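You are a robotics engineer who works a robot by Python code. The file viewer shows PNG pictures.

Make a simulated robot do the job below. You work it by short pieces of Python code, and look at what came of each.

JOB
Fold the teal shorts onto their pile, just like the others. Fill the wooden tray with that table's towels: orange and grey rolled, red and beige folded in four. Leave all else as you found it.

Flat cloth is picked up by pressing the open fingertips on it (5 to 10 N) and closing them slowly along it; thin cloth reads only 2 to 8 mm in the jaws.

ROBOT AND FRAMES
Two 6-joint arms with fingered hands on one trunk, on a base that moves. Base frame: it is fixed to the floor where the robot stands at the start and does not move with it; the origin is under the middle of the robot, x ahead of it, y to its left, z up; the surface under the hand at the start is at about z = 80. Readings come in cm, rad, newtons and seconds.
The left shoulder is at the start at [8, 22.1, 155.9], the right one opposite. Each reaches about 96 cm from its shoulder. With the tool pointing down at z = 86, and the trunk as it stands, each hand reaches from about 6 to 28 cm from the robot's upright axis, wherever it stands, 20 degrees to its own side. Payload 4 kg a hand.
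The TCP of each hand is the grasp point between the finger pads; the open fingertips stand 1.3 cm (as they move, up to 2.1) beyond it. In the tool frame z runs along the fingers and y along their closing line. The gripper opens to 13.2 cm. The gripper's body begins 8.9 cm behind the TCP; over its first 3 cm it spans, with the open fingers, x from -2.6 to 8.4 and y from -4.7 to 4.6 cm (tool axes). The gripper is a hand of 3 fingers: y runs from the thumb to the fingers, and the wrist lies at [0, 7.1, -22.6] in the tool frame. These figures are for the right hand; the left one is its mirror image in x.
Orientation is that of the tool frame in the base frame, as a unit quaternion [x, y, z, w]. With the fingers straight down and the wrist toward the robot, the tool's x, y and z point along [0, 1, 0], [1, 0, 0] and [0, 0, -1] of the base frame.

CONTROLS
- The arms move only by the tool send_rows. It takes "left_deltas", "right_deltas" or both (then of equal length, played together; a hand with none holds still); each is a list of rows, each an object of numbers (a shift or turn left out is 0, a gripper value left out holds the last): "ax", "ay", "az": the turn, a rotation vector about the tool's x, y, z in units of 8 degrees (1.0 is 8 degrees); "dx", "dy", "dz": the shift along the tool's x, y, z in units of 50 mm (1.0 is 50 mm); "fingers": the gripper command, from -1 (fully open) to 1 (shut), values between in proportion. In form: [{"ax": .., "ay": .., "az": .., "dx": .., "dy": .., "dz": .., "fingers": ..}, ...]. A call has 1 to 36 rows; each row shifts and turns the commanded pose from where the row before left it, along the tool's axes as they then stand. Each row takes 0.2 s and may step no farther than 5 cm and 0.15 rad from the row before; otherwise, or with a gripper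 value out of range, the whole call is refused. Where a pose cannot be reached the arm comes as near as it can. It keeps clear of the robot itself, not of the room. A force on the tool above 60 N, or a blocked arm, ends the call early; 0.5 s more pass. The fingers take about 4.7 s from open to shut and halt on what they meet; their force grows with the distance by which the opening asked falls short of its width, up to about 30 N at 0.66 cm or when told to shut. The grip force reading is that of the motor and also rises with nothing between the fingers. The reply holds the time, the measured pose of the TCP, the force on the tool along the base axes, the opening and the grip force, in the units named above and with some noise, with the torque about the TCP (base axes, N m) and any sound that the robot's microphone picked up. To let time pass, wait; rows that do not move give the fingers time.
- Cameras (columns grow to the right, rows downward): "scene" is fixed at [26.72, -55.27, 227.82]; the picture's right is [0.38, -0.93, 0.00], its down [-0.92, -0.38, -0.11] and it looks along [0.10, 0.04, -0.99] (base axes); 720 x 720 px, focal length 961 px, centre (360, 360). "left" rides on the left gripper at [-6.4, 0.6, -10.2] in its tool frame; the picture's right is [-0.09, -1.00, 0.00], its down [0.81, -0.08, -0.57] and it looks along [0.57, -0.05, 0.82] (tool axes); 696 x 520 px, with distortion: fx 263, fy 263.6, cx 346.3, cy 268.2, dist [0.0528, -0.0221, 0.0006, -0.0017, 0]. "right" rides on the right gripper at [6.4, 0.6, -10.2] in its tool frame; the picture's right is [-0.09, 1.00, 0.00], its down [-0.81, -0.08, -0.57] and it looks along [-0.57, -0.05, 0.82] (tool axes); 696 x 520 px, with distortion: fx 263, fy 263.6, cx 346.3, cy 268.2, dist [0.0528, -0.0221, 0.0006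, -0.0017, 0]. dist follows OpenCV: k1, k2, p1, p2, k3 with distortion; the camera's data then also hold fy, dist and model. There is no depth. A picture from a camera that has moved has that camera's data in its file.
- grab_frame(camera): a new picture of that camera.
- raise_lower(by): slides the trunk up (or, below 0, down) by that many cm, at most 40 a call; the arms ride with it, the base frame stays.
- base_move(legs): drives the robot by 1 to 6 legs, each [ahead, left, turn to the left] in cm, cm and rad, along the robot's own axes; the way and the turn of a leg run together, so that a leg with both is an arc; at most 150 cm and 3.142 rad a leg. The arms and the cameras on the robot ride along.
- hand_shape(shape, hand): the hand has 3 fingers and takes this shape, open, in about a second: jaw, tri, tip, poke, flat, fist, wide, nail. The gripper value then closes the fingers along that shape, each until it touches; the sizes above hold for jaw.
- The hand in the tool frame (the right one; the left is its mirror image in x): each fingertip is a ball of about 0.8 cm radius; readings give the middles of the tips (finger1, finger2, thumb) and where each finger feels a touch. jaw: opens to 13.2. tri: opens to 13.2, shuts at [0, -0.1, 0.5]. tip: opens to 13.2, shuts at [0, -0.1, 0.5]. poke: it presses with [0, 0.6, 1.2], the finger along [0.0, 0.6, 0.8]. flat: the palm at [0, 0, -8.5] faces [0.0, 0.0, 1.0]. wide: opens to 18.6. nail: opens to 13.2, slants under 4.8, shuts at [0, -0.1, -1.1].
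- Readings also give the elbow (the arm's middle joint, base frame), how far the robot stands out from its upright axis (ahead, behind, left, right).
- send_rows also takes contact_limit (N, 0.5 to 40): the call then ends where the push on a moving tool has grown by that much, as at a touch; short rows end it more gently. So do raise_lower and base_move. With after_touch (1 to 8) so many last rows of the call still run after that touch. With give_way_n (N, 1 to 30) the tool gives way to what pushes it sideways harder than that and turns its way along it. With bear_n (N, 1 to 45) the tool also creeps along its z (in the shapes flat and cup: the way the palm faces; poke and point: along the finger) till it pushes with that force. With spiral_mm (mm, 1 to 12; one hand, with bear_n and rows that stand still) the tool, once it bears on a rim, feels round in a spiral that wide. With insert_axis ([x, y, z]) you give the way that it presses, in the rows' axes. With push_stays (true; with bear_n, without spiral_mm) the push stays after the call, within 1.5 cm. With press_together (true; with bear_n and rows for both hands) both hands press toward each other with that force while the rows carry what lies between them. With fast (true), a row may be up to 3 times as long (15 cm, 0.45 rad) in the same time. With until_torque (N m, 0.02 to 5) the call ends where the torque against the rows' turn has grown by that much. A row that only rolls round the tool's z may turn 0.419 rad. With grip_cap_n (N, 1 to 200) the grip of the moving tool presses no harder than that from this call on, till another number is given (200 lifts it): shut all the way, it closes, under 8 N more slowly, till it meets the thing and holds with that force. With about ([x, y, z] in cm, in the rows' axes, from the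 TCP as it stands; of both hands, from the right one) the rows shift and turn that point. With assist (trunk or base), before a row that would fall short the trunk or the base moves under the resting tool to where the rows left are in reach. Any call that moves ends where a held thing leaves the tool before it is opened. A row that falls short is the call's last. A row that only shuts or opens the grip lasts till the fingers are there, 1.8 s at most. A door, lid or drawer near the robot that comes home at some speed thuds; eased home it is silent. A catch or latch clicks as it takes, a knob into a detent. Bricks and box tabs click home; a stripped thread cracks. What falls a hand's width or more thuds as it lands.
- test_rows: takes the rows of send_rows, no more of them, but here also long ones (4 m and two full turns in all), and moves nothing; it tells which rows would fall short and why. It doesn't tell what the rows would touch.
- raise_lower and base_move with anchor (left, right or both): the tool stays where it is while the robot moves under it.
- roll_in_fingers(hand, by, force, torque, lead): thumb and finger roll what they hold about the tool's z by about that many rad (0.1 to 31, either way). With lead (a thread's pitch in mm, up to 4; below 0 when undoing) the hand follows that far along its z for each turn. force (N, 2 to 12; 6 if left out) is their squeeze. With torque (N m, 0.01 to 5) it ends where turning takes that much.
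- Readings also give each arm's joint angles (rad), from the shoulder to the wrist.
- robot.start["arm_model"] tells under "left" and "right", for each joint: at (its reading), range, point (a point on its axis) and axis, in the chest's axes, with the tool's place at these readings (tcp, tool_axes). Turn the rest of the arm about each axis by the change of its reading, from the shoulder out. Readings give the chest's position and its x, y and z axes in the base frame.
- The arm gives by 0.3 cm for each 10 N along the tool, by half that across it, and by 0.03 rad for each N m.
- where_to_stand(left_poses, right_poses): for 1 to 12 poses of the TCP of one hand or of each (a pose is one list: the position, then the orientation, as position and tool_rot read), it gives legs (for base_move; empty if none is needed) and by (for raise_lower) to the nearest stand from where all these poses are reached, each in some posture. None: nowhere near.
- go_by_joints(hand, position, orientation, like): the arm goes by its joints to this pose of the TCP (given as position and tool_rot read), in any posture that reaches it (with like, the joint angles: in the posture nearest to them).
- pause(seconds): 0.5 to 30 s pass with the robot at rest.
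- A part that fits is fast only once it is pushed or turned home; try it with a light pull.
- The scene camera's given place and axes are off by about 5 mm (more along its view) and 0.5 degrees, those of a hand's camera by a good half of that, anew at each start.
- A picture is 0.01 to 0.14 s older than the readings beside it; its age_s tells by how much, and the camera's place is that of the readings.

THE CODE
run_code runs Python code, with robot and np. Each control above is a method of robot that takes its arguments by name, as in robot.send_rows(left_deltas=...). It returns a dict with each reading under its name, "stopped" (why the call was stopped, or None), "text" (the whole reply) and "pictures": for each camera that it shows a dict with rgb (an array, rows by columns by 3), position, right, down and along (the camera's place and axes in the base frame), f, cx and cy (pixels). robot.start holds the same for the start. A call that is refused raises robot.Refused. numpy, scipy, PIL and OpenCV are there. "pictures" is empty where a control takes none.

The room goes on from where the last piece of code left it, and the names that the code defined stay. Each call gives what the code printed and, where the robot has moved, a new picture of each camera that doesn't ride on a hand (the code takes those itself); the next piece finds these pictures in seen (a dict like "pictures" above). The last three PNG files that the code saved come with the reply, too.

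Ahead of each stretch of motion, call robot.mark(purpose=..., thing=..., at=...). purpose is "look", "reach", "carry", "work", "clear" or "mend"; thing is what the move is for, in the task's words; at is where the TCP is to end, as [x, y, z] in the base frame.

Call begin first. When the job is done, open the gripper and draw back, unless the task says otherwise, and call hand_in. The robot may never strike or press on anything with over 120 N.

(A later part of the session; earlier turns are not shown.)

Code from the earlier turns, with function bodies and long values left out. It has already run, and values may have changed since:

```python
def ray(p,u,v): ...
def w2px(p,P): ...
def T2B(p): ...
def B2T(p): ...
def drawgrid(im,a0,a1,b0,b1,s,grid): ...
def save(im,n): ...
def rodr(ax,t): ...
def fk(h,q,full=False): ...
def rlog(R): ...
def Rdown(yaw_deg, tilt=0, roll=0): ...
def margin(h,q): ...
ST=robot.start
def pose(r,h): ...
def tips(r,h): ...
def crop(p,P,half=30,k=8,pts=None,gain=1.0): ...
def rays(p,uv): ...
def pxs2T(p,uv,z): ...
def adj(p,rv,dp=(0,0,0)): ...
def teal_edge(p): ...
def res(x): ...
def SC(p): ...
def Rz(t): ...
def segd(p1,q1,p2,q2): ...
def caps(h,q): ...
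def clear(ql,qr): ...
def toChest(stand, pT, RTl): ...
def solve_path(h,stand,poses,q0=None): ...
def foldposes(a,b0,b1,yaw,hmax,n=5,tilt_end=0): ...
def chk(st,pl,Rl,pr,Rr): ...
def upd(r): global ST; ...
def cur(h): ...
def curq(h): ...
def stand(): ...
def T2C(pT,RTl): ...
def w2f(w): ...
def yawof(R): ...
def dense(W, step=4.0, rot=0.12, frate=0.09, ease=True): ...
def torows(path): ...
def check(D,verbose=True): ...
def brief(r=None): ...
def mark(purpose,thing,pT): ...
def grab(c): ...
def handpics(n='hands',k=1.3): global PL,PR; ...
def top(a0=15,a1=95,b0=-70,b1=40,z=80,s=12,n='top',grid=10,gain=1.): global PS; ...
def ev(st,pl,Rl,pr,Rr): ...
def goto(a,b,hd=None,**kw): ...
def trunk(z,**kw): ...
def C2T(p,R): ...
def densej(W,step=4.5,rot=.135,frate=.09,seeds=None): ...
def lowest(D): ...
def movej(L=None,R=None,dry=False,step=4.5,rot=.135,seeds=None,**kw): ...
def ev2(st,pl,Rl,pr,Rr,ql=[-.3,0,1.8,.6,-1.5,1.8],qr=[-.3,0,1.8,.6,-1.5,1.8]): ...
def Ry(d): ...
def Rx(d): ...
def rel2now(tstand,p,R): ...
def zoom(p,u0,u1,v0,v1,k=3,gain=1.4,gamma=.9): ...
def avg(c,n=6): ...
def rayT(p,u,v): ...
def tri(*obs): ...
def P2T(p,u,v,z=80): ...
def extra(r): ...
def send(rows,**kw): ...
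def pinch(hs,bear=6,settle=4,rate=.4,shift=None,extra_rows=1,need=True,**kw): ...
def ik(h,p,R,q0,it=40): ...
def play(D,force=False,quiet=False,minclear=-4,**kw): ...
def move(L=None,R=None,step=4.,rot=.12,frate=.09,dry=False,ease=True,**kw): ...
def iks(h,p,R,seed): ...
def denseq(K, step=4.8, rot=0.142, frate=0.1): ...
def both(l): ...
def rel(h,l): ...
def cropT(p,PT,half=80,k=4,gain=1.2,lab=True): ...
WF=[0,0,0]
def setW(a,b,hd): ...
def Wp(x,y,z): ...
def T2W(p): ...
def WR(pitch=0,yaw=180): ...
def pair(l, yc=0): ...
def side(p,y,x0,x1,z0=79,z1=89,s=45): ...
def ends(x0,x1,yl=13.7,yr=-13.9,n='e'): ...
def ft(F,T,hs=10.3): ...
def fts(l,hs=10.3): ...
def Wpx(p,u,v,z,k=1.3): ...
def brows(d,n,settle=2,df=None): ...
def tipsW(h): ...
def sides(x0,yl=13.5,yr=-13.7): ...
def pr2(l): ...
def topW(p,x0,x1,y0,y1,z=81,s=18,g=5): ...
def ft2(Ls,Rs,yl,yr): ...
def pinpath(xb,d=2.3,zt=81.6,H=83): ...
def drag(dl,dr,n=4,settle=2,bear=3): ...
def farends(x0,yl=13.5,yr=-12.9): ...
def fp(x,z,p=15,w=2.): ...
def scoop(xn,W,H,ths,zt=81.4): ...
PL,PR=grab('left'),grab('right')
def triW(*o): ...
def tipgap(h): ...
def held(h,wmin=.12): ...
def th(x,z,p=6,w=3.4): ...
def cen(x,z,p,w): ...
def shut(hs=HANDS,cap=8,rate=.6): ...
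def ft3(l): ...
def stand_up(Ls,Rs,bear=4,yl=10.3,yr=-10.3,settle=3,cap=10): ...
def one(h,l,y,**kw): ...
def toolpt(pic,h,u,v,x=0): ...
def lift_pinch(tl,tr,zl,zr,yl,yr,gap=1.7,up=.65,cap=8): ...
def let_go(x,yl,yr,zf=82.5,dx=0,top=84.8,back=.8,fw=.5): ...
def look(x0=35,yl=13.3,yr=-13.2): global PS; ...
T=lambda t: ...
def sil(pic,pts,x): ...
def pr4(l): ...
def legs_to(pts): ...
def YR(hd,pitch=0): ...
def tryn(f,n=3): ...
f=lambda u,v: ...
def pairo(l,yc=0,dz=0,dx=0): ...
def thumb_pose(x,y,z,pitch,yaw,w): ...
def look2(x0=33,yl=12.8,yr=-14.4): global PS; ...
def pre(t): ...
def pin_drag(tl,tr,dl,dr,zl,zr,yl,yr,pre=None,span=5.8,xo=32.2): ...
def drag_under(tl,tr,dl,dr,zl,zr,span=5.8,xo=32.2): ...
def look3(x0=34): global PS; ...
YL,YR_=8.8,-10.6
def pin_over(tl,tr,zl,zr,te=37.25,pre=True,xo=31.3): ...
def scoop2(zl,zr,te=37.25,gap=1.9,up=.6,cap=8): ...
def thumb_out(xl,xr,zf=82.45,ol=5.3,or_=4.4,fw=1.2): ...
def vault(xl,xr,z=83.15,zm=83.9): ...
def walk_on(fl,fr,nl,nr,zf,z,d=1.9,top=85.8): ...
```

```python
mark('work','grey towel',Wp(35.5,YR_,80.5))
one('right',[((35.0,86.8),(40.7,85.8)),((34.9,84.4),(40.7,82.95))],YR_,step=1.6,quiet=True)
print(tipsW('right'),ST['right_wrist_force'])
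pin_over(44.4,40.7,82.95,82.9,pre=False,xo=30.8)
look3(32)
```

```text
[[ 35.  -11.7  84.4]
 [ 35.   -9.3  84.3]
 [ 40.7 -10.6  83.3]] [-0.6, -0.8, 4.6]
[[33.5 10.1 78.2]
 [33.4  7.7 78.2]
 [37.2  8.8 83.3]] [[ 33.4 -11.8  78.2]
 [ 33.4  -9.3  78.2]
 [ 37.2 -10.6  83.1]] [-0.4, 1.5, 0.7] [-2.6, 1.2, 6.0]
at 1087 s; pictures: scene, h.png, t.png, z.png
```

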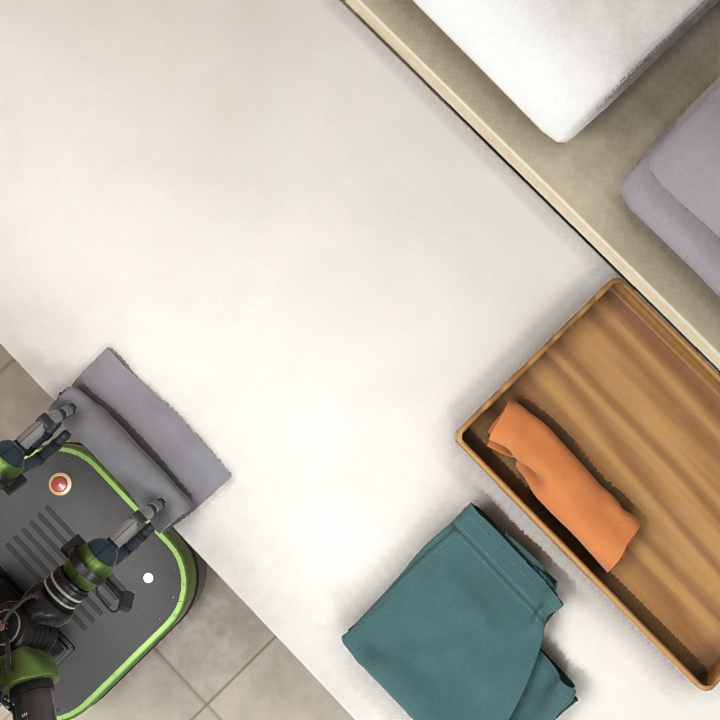

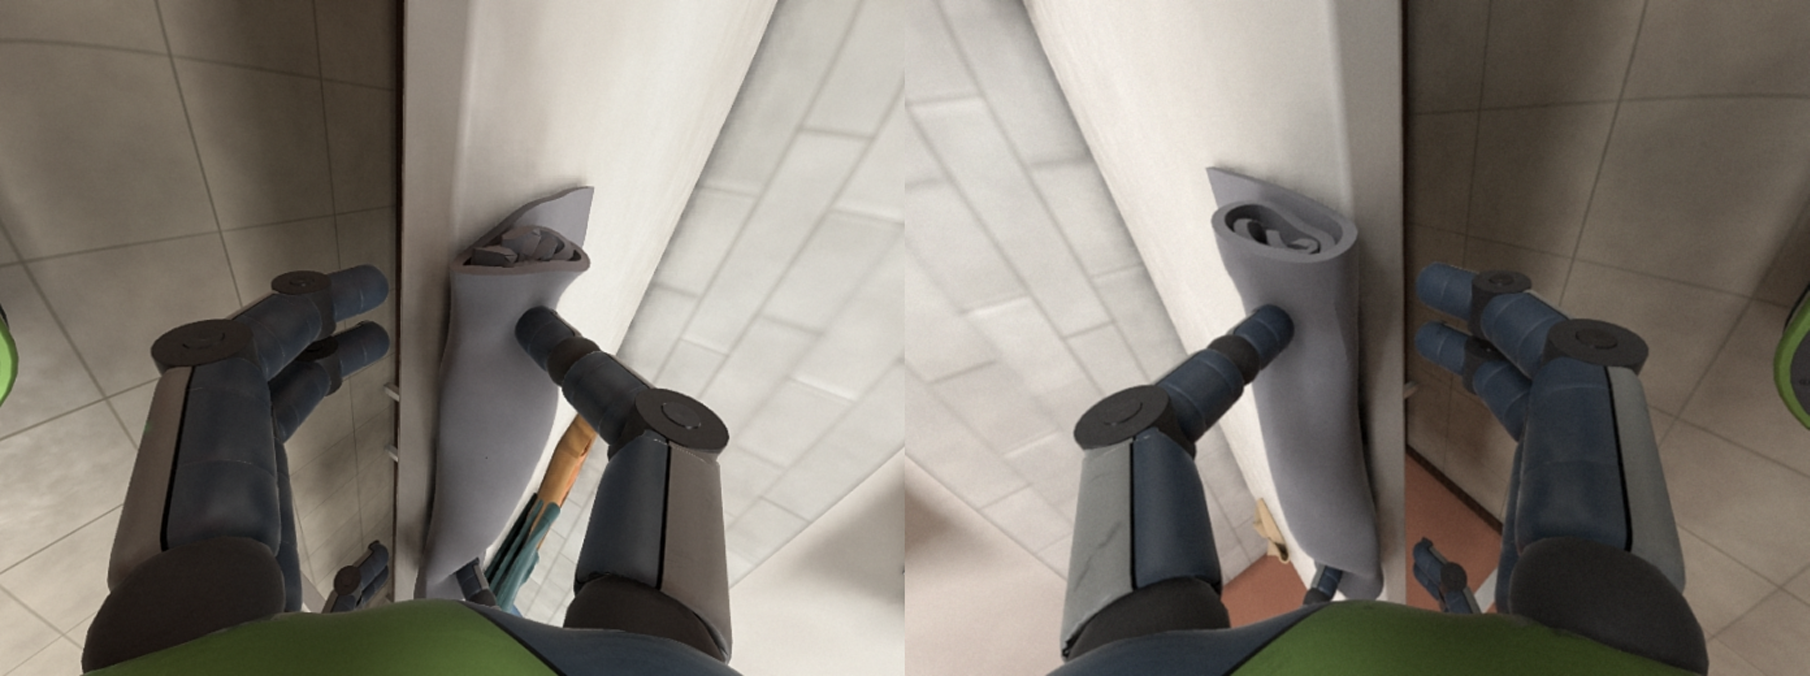

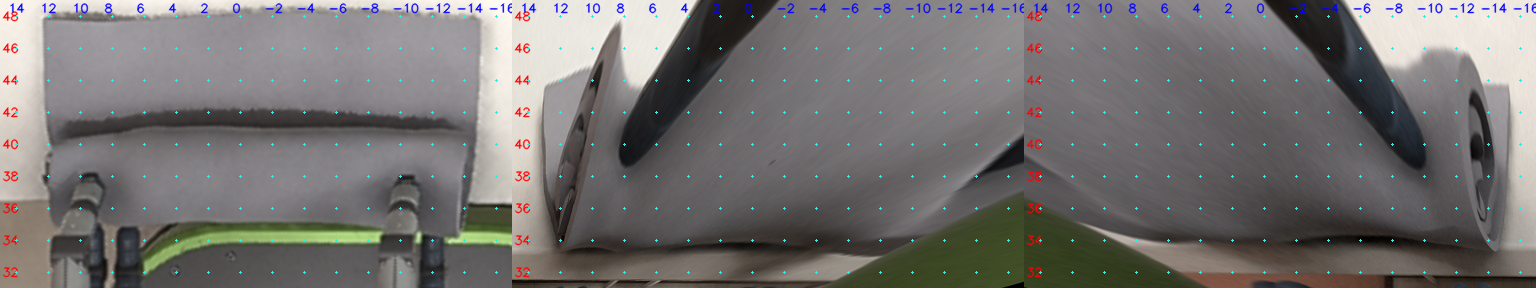

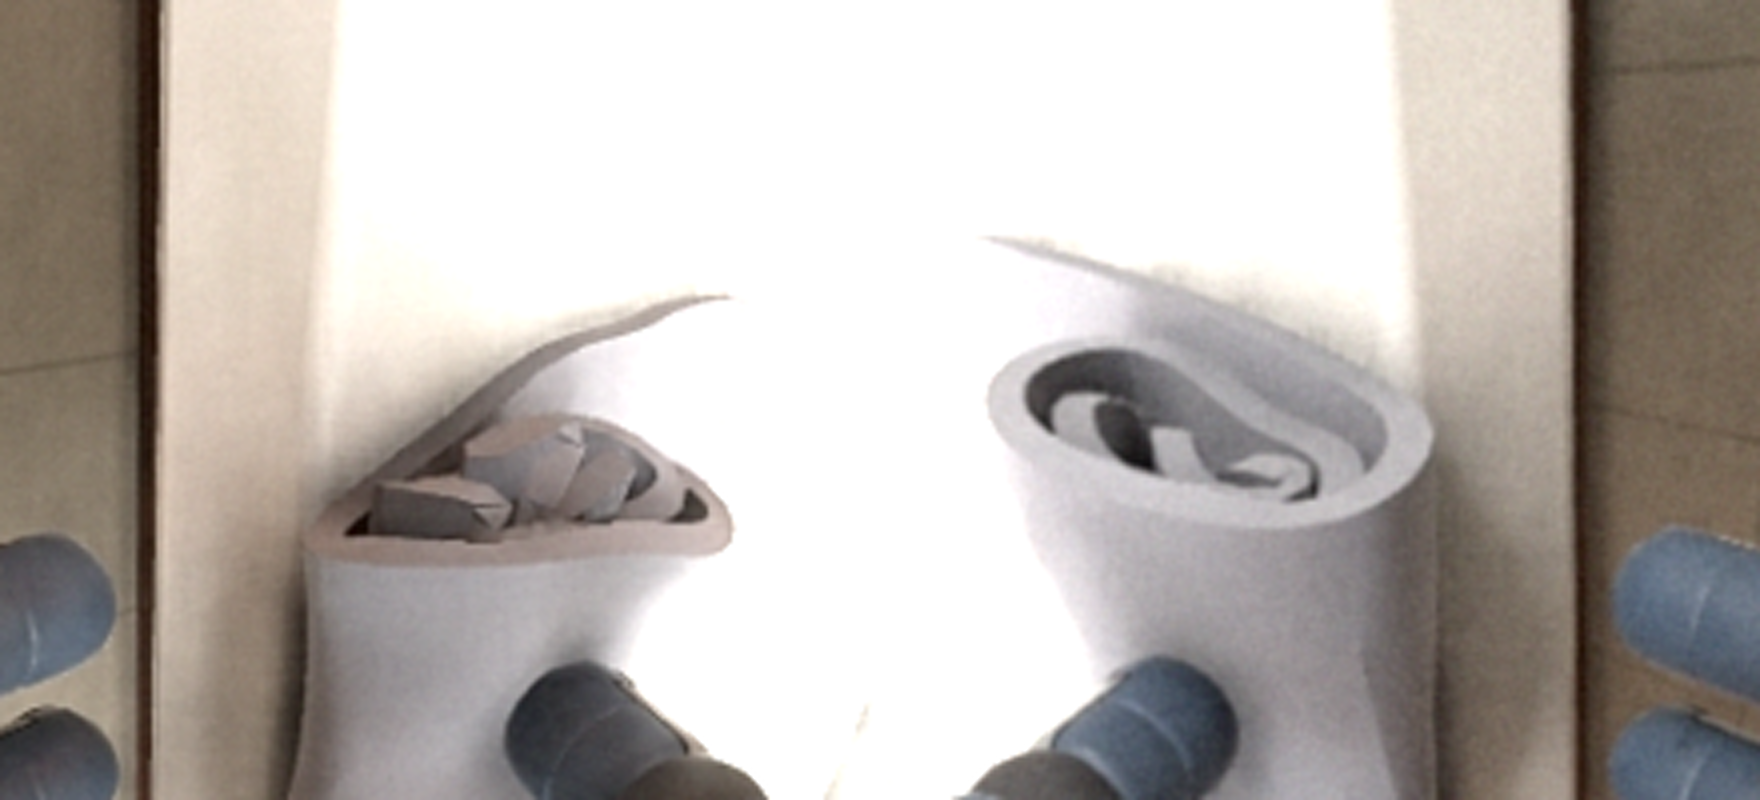

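```python
mark('reach','grey towel',Wp(36.2,YL,83))
S=lambda z:[((34.4,78.7),(37.0,z)),((35.0,79.7),(36.9,z)),((35.1,80.7),(37.0,z)),((35.1,81.5),(37.2,z-.1)),((35.0,82.6),(37.5,z-.2))]
tryn(lambda: move(**ft2(S(82.85),S(82.8),YL,YR_),step=1.2,quiet=True,frate=.07,grip_cap_n=8))
tryn(lambda: shut(cap=8))
print(tipsW('left'),tipsW('right'))
look3(32)
```

```text
L [18.8 -4.9 83.2] yaw 179 z [ 0.03 -0.   -1.  ] w 1.99 g 7.7 F [1.7 0.1 4.7] tipz [82.7 82.6 83. ]
R [ 18.8 -24.1  83.2] yaw -180 z [ 0.01  0.01 -1.  ] w 1.56 g 7.5 F [ 0.7 -0.6  4.6] tipz [82.6 82.7 83.1]
t 1091.6 stand [-17.7 -13.6  -0.  139.9] stopped: None
[3.17, 2.98]
[[35.2  9.9 82.7]
 [34.9  7.5 82.6]
 [38.2  8.6 83. ]] [[ 34.9 -11.7  82.6]
 [ 35.   -9.4  82.7]
 [ 37.9 -10.5  83.1]]
at 1092 s; pictures: scene, h.png, t.png, z.png
```

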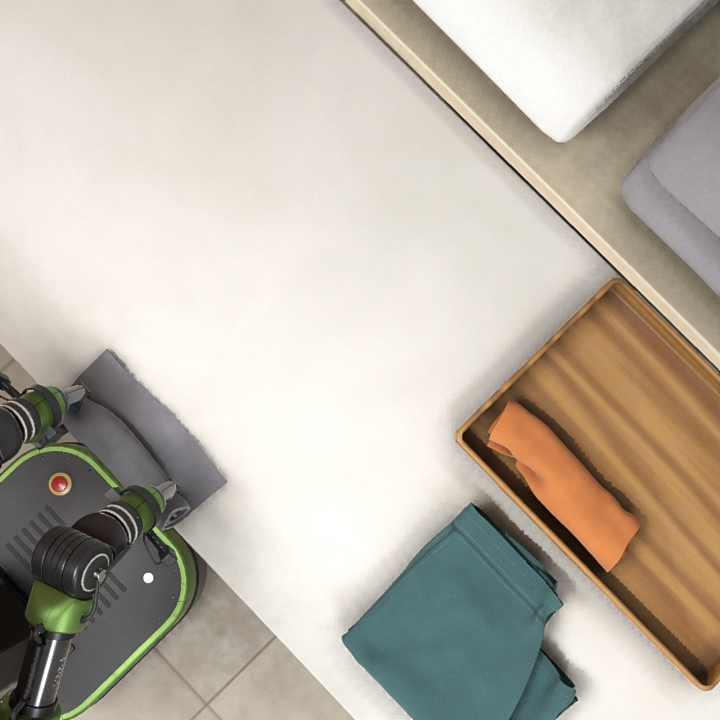

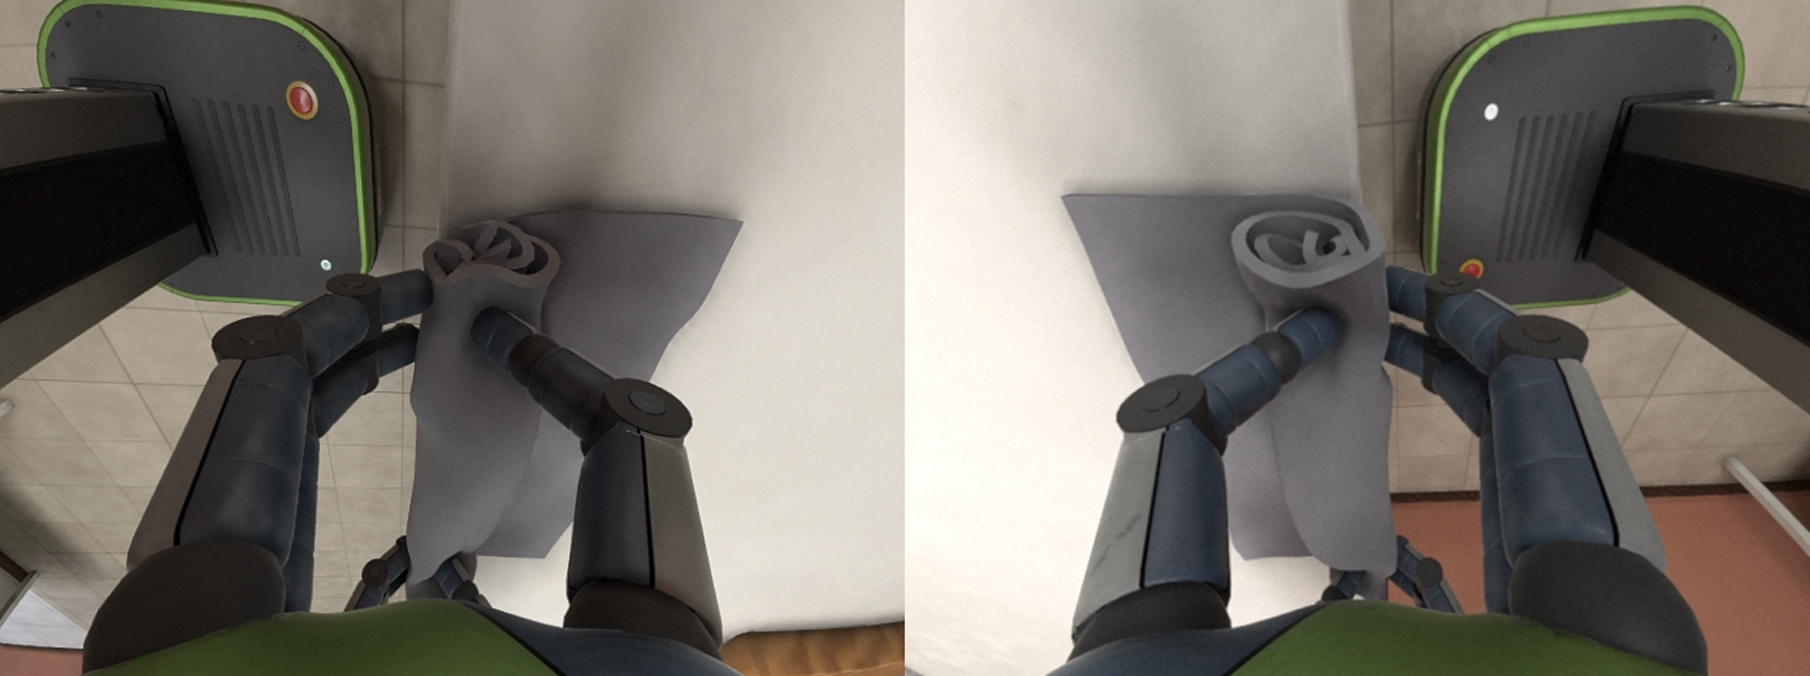

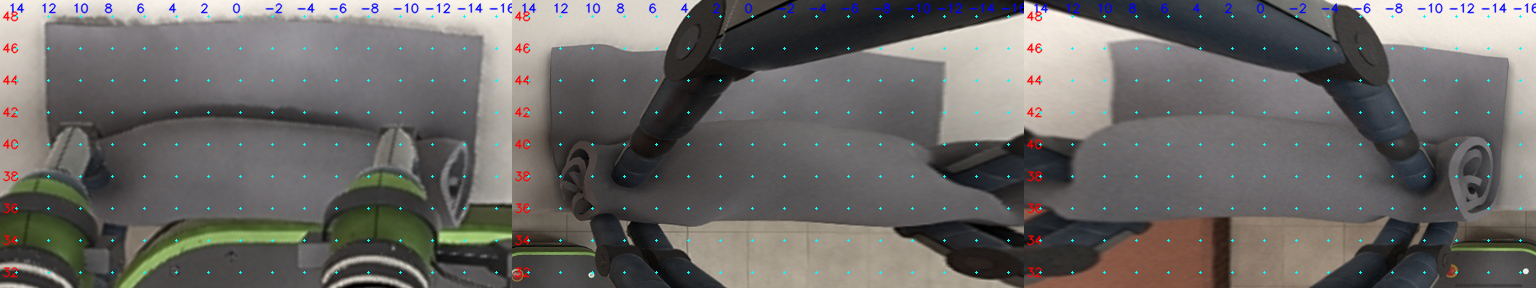

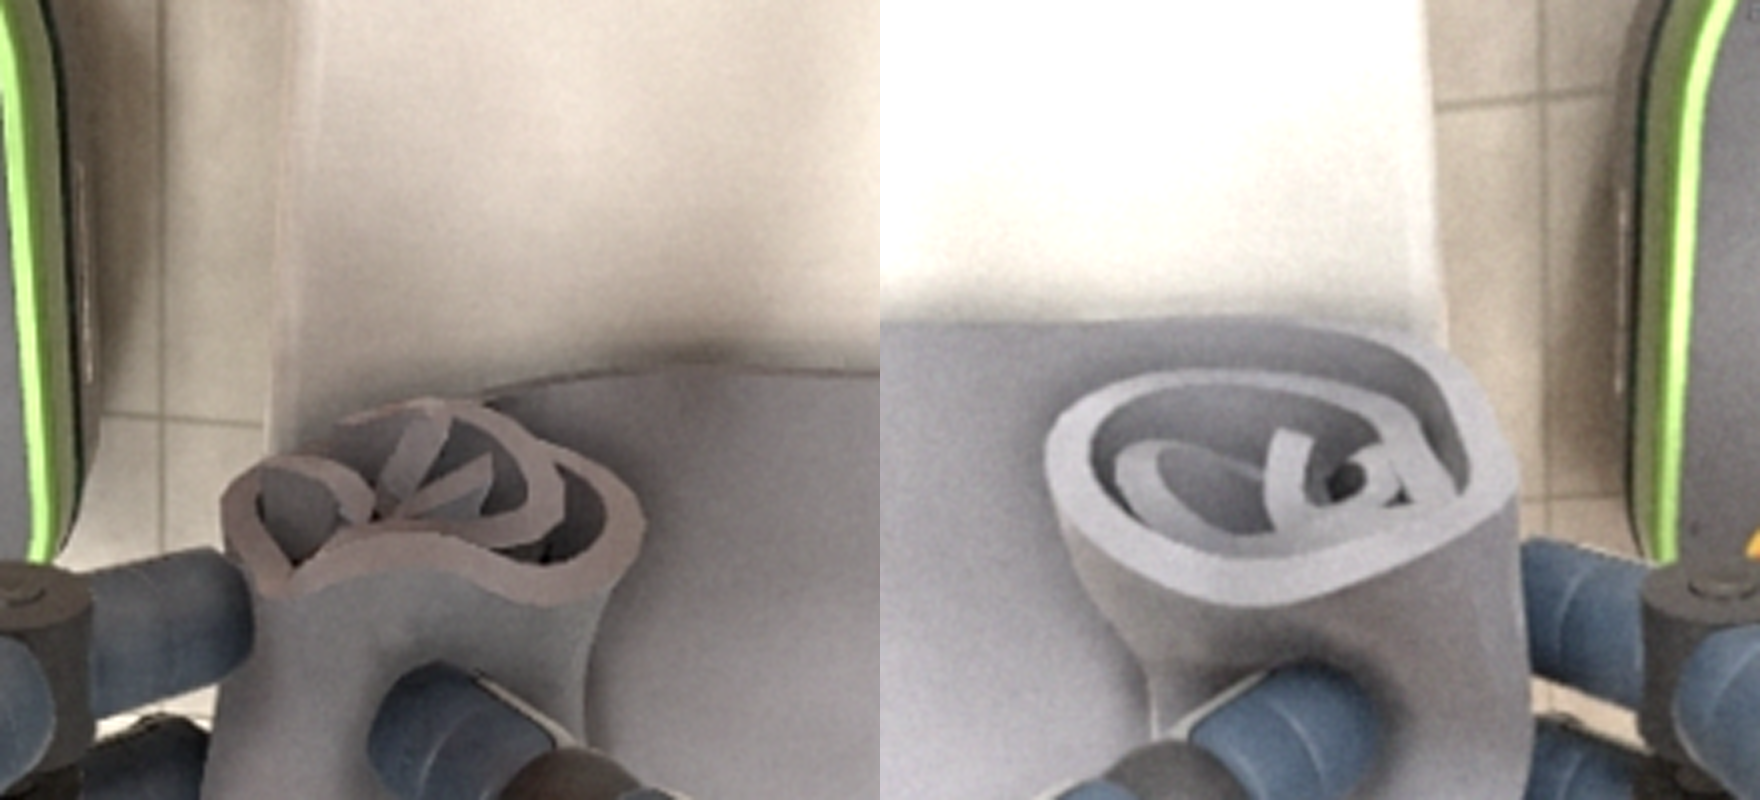

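```python
print([k_ for k_ in ST.keys()])
print(ST['text'][-700:])
for a0 in (11,13.5):
  for ch in (134,131.5):
    for a,p in ((73.5,-45),(73.5,-52),(73.5,-58),(75.5,-45),(75.5,-52),(75.5,-58)):
        print(a0,ch,a,p,ev2((a0,-64.5,0,ch),np.array([a,-54.8,84.2]),YR(0,p),np.array([a,-74.2,84.2]),YR(0,p),curq('left'),curq('right')))
```

```text
['stopped', 'text', 't', 'left_position', 'left_tool_rot', 'left_wrist_force', 'left_mean force', 'left_ft_torque', 'left_gripper_width', 'left_grip_force', 'left_shape', 'left_fingertips', 'left_joint angles', 'left_elbow', 'right_position', 'right_tool_rot', 'right_wrist_force', 'right_mean force', 'right_ft_torque', 'right_gripper_width', 'right_grip_force', 'right_shape', 'right_fingertips', 'right_joint angles', 'right_elbow', "left joints allow a turn about the tool's z of", "right joints allow a turn about the tool's z of", 'trunk travel left (down, up)', 'robot x, y, heading', 'stands out', 'chest position', 'chest axes', 'pictures']
an force: [0.25, -0.79, 4.52]
right_ft_torque: [-0.03, -0.2, -0.01]
right_gripper_width: 1.56
right_grip_force: 7.5
right_shape: jaw
right_fingertips: [[1.19, 1.51, 0.6], [-1.17, 1.41, 0.51], [0.0, -1.52, 0.13]]
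right_joint angles: [-0.501, -0.368, 0.0, 2.114, -0.346, -1.122, -2.597]
right_elbow: [-33.3, -29.8, 103.6]
left joints allow a turn about the tool's z of: [0.349, -1.396]
right joints allow a turn about the tool's z of: [1.396, -0.175]
trunk travel left (down, up): [-65.2, 18.8]
robot x, y, heading: [-21.66, -5.48, -0.409]
stands out: [43.0, 29.0, 34.0, 34.0]
chest position: [-21.79, -5.54, 139.91]
chest axes: [[0.917, -0.3988, -0.0005], [0.3988, 0.917, 0.0], [0.0004, -0.0002, 1.0]]
11 134 73.5 -45 (False, False)
11 134 73.5 -52 (False, False)
11 134 73.5 -58 (False, False)
11 134 75.5 -45 (False, False)
11 134 75.5 -52 (False, False)
11 134 75.5 -58 (False, False)
11 131.5 73.5 -45 (6.4, 0.04, 0.05, [-0.18, 0.98, 0.44, 0.01, -1.51, -2.96], [-0.19, 0.99, 0.42, 0.02, -1.5, -2.95])
11 131.5 73.5 -52 (False, False)
11 131.5 73.5 -58 (False, False)
11 131.5 75.5 -45 (False, False)
11 131.5 75.5 -52 (False, False)
11 131.5 75.5 -58 (False, False)
13.5 134 73.5 -45 (6.4, 0.05, 0.06, [-0.19, 0.83, 0.65, 0.02, -1.58, -2.95], [-0.2, 0.84, 0.64, 0.02, -1.57, -2.95])
13.5 134 73.5 -52 (False, False)
13.5 134 73.5 -58 (False, False)
13.5 134 75.5 -45 (False, False)
13.5 134 75.5 -52 (False, False)
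13.5 134 75.5 -58 (False, False)
13.5 131.5 73.5 -45 (6.4, 0.05, 0.06, [-0.19, 0.81, 0.76, 0.02, -1.67, -2.95], [-0.2, 0.82, 0.76, 0.02, -1.66, -2.94])
13.5 131.5 73.5 -52 (False, False)
13.5 131.5 73.5 -58 (False, False)
13.5 131.5 75.5 -45 (6.4, 0.05, 0.05, [-0.19, 0.94, 0.53, 0.01, -1.55, -2.96], [-0.19, 0.94, 0.52, 0.02, -1.55, -2.95])
13.5 131.5 75.5 -52 (False, False)
13.5 131.5 75.5 -58 (False, False)
at 1092 s; pictures: none, as the robot has not moved
```

```python
mark('carry','grey towel',[72,-73.5,100])
move(**pr2([(37.5,37.5,85,-15,8.75,-10.55),(41,41,88.5,-28,8.8,-10.6),(47,47,93,-32,8.85,-10.65),(53,53,96,-32,8.85,-10.65)]),step=[1.5,2,3,3])
print(tipgap('left'),tipgap('right'))
handpics('h')
save(np.hstack([side(PL,12,45,60,83,99),side(PR,-13.5,45,60,83,99)]),'e')
```

```text
12 rows {'left': 'err 0.00@0 marg 0.10 jump 0.14 zlink 102 q [-0.25, 0.47, 1.52, -0.04, -1.86, -2.9]', 'right': 'err 0.00@0 marg 0.07 jump 0.13 zlink 102 q [-0.22, 0.46, 1.54, -0.03, -1.86, -2.93]'} clear 6.3@4
L [35.5 -4.4 95.5] yaw -179 z [-0.54  0.   -0.84] w 1.56 g 8.2 F [ 0.1 -0.8  0.3] tipz [95.6 95.7 94.4]
R [ 35.4 -24.2  95.6] yaw 180 z [-0.54 -0.01 -0.84] w 1.48 g 8.0 F [ 0.5 -1.5 -0.6] tipz [95.8 95.8 94.6]
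t 1094.5 stand [-17.7 -13.6  -0.  139.9] stopped: None
2.605 2.825
at 1095 s; pictures: scene, h.png, e.png
```

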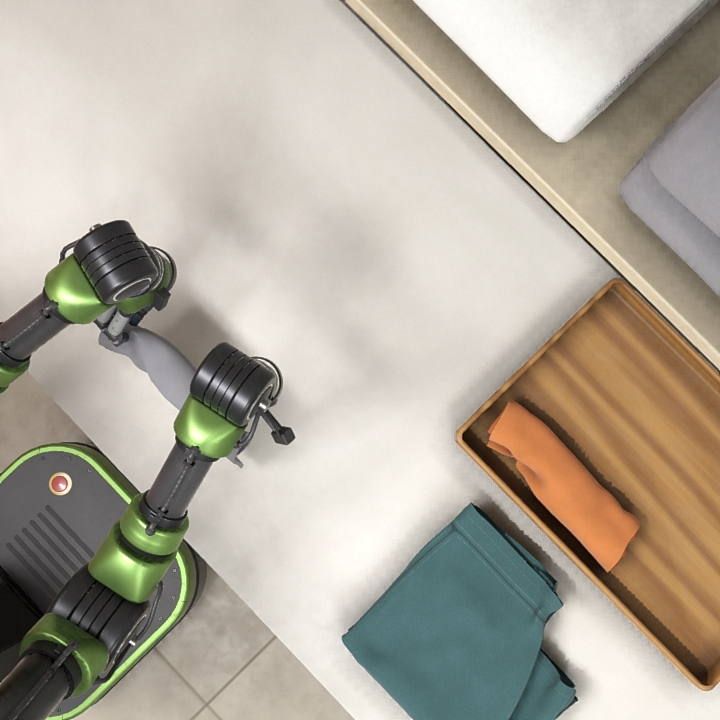

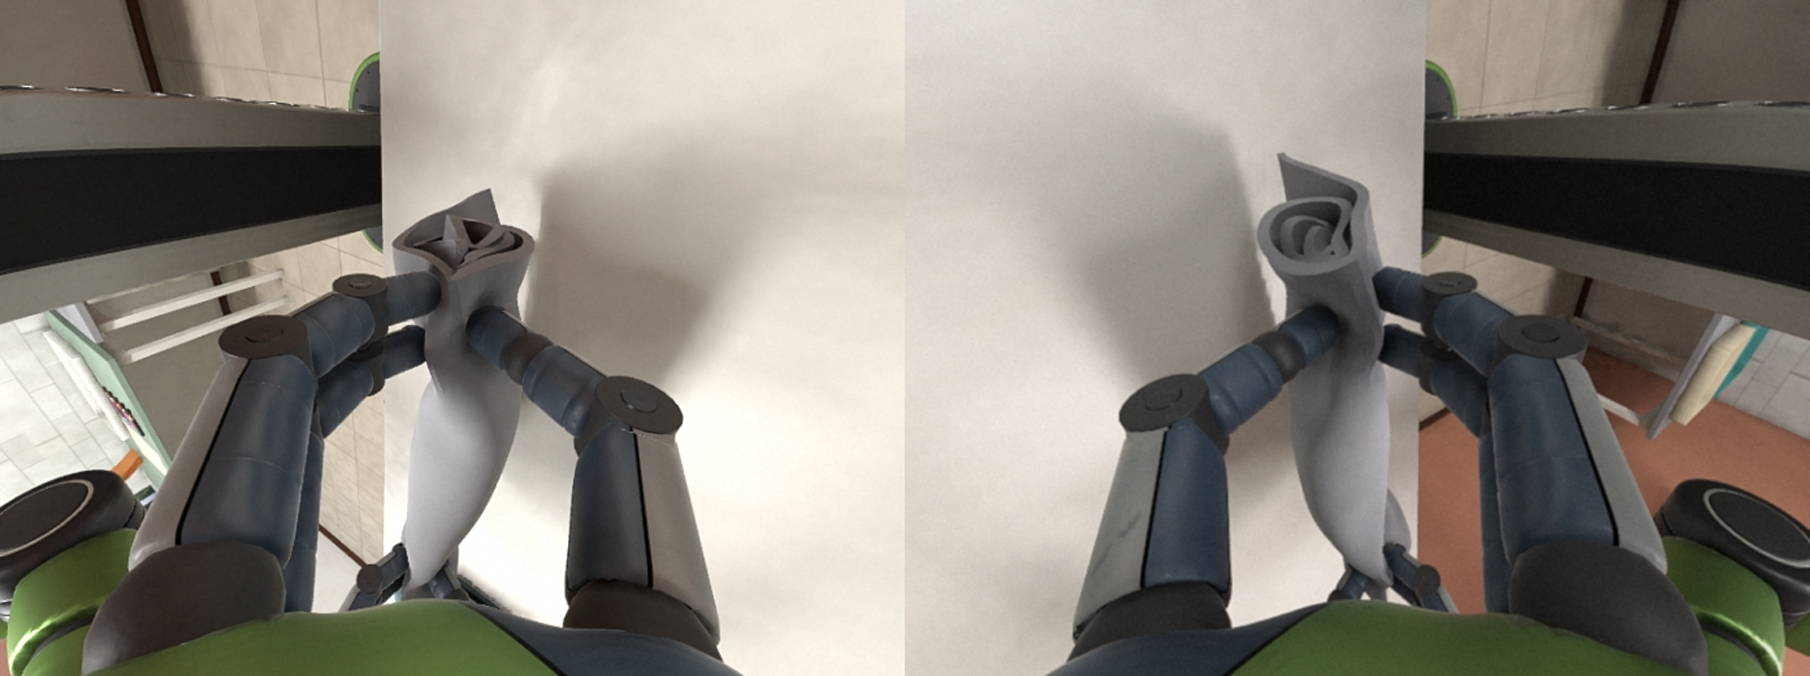

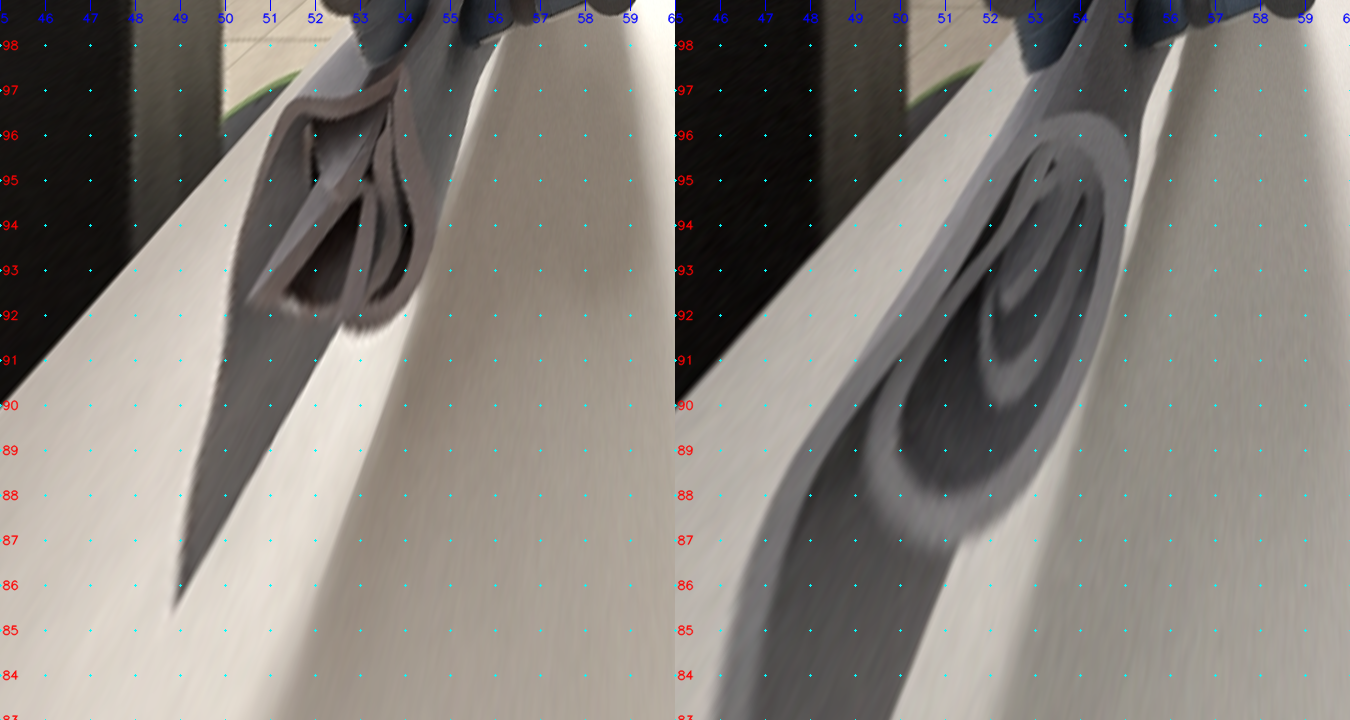

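```python
trunk(145.5)
print(tipgap('left'),tipgap('right'))
goto(13.0,-63.0,0)
s=stand(); setW(s[0],s[1],0.); print(WF,T2W(cur('left')[0]),T2W(cur('right')[0]),tipgap('left'),tipgap('right'))
handpics('h')
```

```text
L [ 35.5  -4.4 101.1] yaw -179 z [-0.54  0.   -0.84] w 1.56 g 8.1 F [ 0.7 -0.7 -0.2] tipz [101.3 101.3 100. ]
R [ 35.5 -24.2 101.2] yaw 180 z [-0.54 -0.   -0.84] w 1.48 g 7.7 F [ 0.7 -1.2 -1. ] tipz [101.5 101.4 100.3]
t 1097.5 stand [-17.7 -13.6  -0.  145.4] stopped: None
2.605 2.825
L [ 66.1 -54.2 101. ] yaw -179 z [-0.54  0.   -0.84] w 1.56 g 7.7 F [ 0.5 -0.7  0.8] tipz [101.2 101.3  99.9]
R [ 66.1 -73.9 101.2] yaw 179 z [-0.54 -0.   -0.84] w 1.48 g 7.7 F [ 0.6 -1.5 -0.2] tipz [101.5 101.4 100.3]
t 1101.3 stand [ 12.5 -63.4  -0.3 145.4] stopped: None
[np.float64(12.5378522514653), np.float64(-63.414379764533095), 0.0] [ 53.58008569   9.2533949  101.04      ] [ 53.53125634 -10.45597891 101.21      ] 2.605 2.825
at 1101 s; pictures: scene, h.png
```

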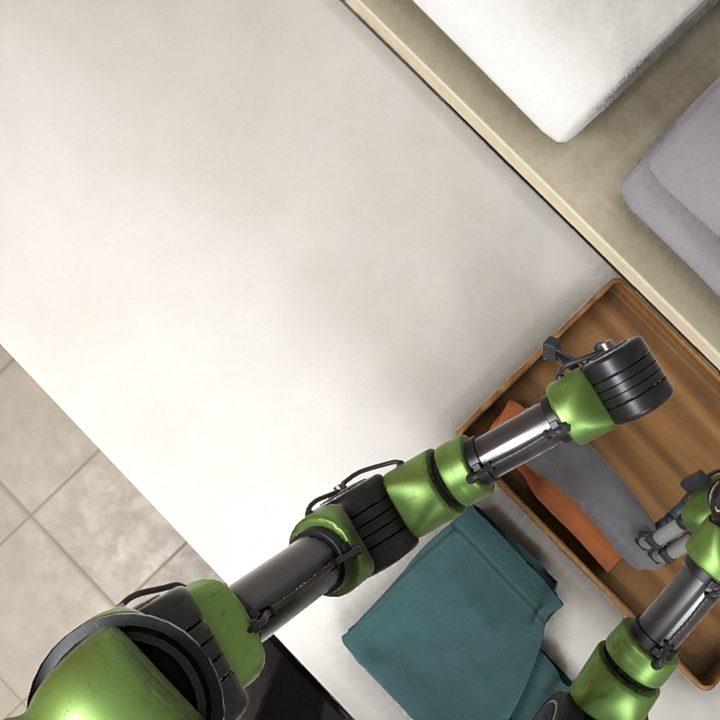

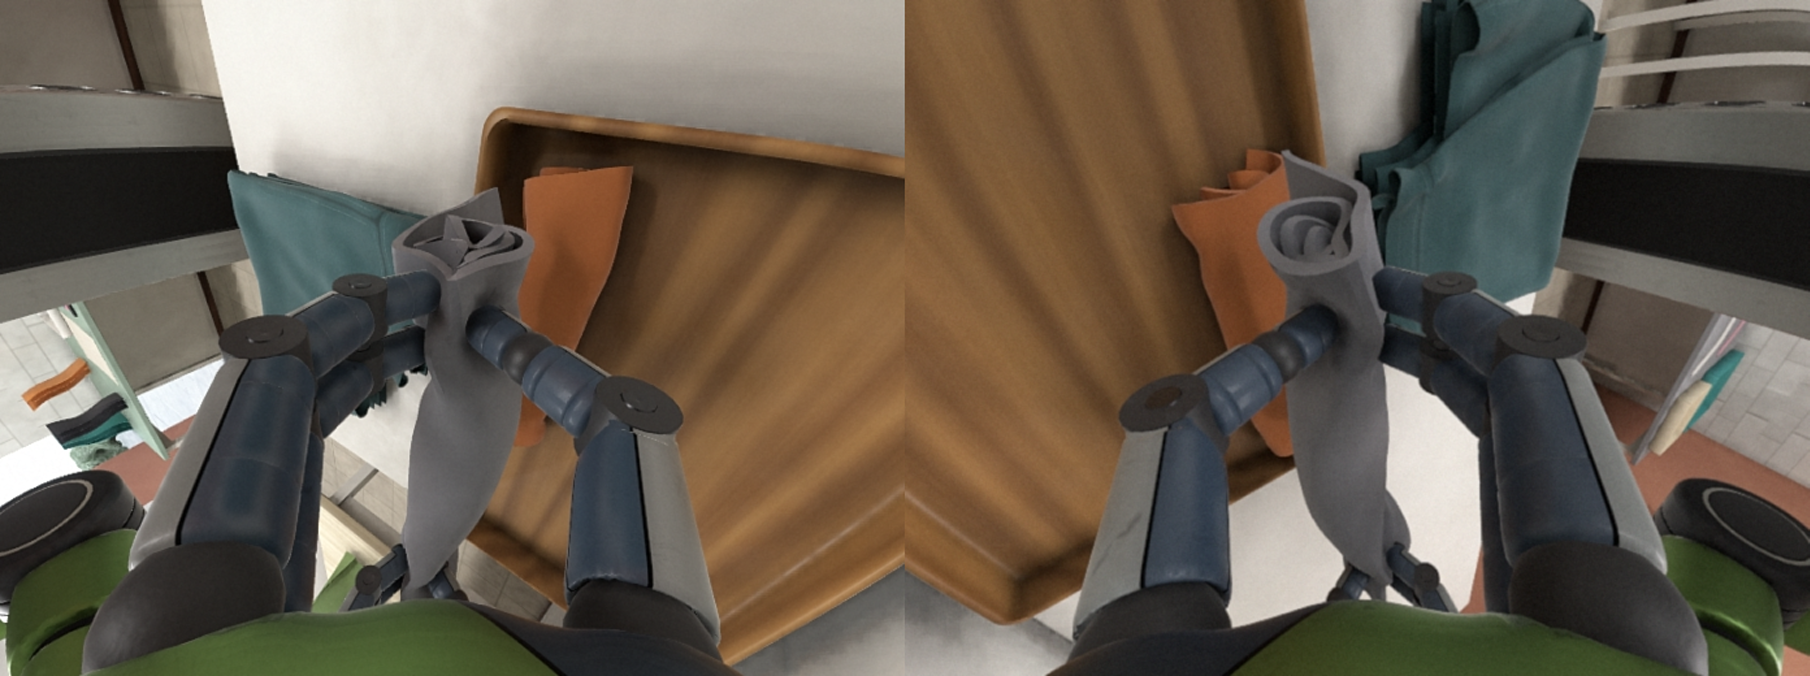

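```python
YL,YR_=9.4,-10.3
mark('carry','grey towel',Wp(59.5,YR_,84.4))
move(**pr2([(60,60,104,-18,YL,YR_),(65.5,65.5,106.5,-5,YL,YR_)]),step=3)
trunk(131.8)
print(tipgap('left'),tipgap('right'))
handpics('h')
save(np.hstack([side(PL,12.3,56,71,80,96),side(PR,-14.5,56,71,80,96)]),'e')
```

```text
7 rows {'left': 'err 0.00@0 marg 0.07 jump 0.07 zlink 114 q [-0.24, 0.54, 1.58, -0.14, -1.52, -2.93]', 'right': 'err 0.00@0 marg 0.05 jump 0.07 zlink 114 q [-0.22, 0.53, 1.59, -0.12, -1.52, -2.96]'} clear 6.5@0
L [ 78.  -53.9 106.6] yaw 180 z [-0.09 -0.   -1.  ] w 1.52 g 8.4 F [ 0.  -0.8 -0.4] tipz [106.3 106.3 106.1]
R [ 78.  -73.6 106.5] yaw -180 z [-0.09 -0.   -1.  ] w 1.48 g 8.4 F [-0.5  0.4  0.5] tipz [106.1 106.2 106.1]
t 1103.5 stand [ 12.5 -63.4  -0.3 145.4] stopped: None
L [ 77.9 -53.9  93. ] yaw 180 z [-0.08 -0.   -1.  ] w 1.52 g 8.2 F [ 0.4 -0.7  0.2] tipz [92.7 92.7 92.5]
R [ 78.  -73.6  93. ] yaw -180 z [-0.08 -0.   -1.  ] w 1.48 g 8.1 F [-0.1  0.3  1. ] tipz [92.6 92.7 92.6]
t 1105.9 stand [ 12.5 -63.4  -0.3 131.8] stopped: None
2.545 2.75
at 1106 s; pictures: scene, h.png, e.png
```

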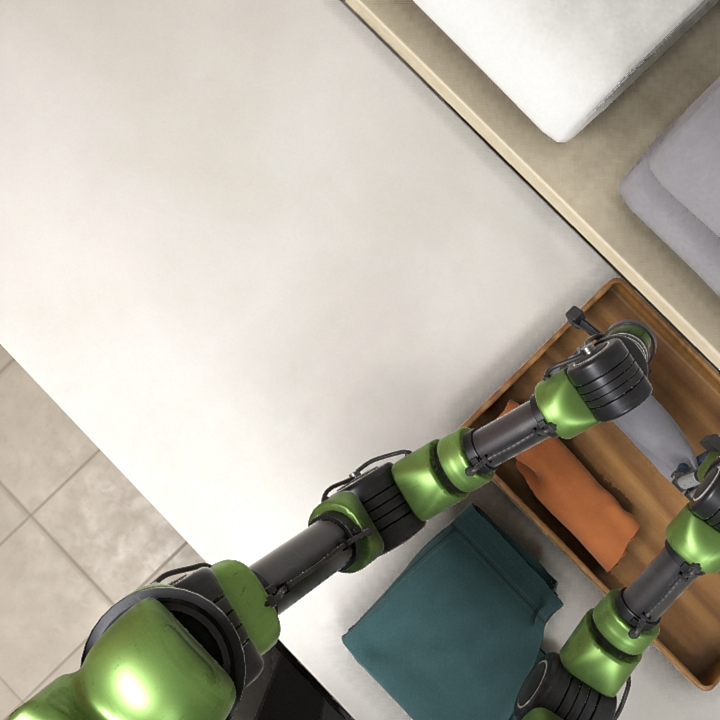

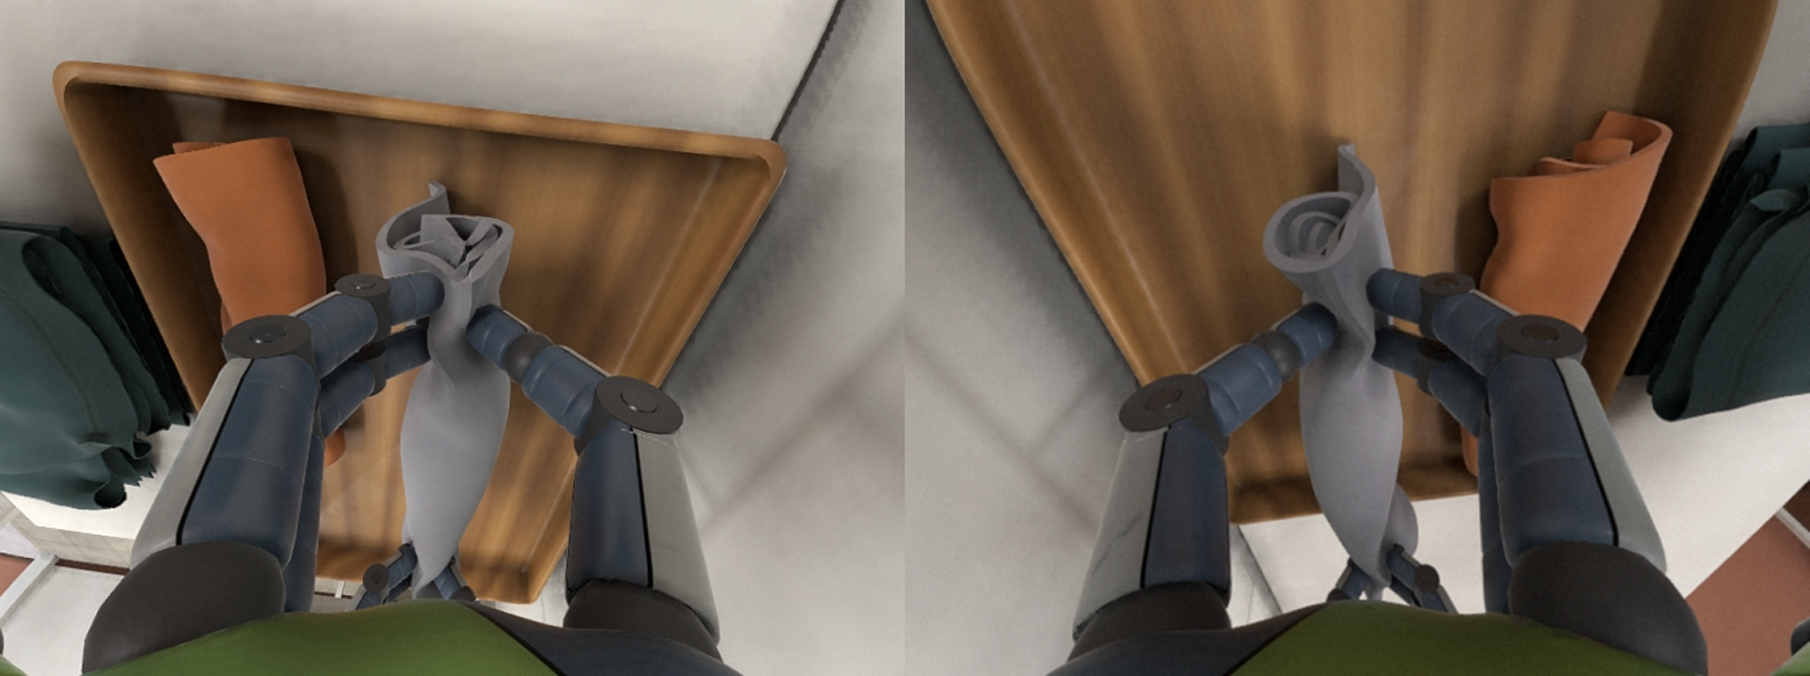

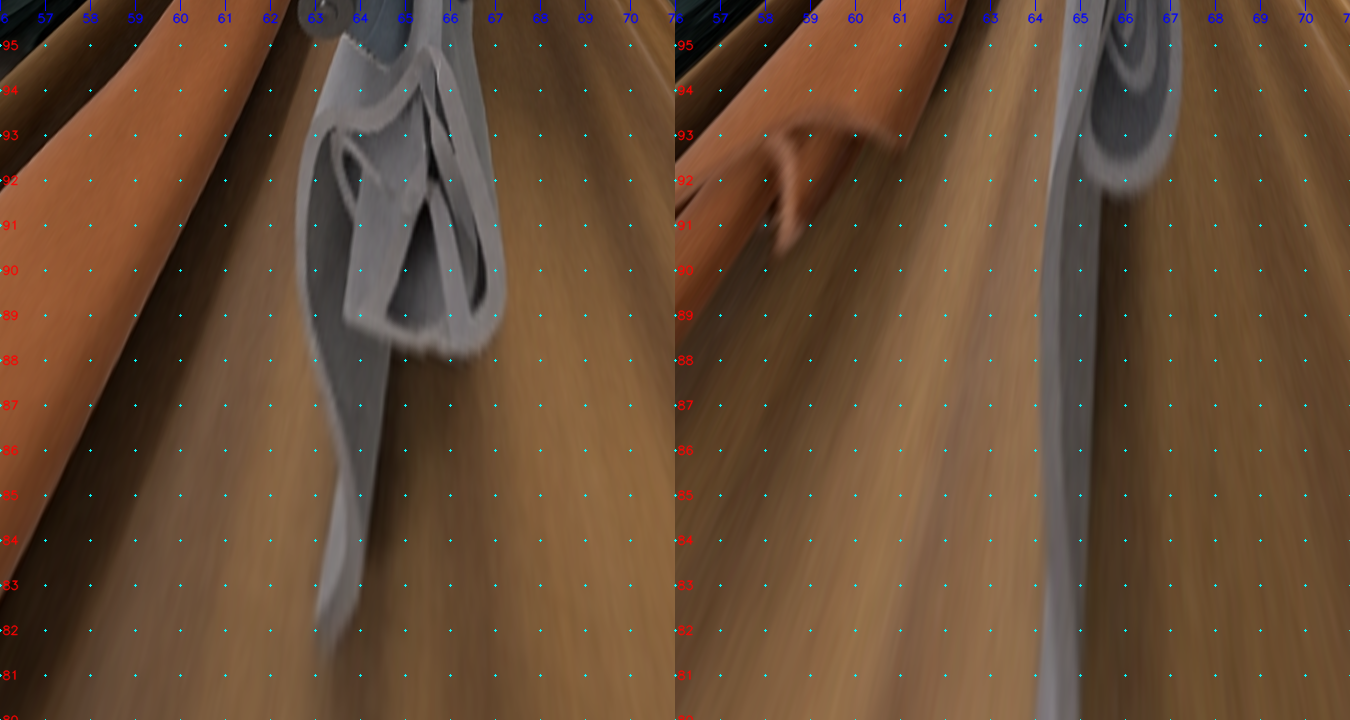

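```python
move(**pr2([(65,65,91.9,-3,YL,YR_),(63,63,90.6,0,YL,YR_),(60.5,60.5,89.2,0,YL,YR_),(58.3,58.6,87.6,-3,YL,YR_)]),step=1.3)
print(tipgap('left'),tipgap('right'))
handpics('h')
save(np.hstack([topW(p,48,70,-18,20,81.2,14,2) for p in (PL,PR)]),'t')
```

```text
10 rows {'left': 'err 0.01@8 marg 0.07 jump 0.05 zlink 97 q [-0.28, 0.29, 1.79, -0.17, -1.46, -2.89]', 'right': 'err 0.01@8 marg 0.05 jump 0.05 zlink 97 q [-0.25, 0.29, 1.79, -0.15, -1.45, -2.92]'} clear 6.7@7
L [ 70.9 -54.   87.5] yaw -180 z [-0.05 -0.   -1.  ] w 1.52 g 8.1 F [ 1.2 -0.8 -0.1] tipz [87.2 87.2 87.2]
R [ 71.1 -73.7  87.6] yaw -180 z [-0.05 -0.   -1.  ] w 1.48 g 7.6 F [-0.1 -0.   1.1] tipz [87.1 87.2 87.2]
t 1108.8 stand [ 12.5 -63.4  -0.3 131.8] stopped: None
2.545 2.75
at 1109 s; pictures: scene, h.png, t.png
```

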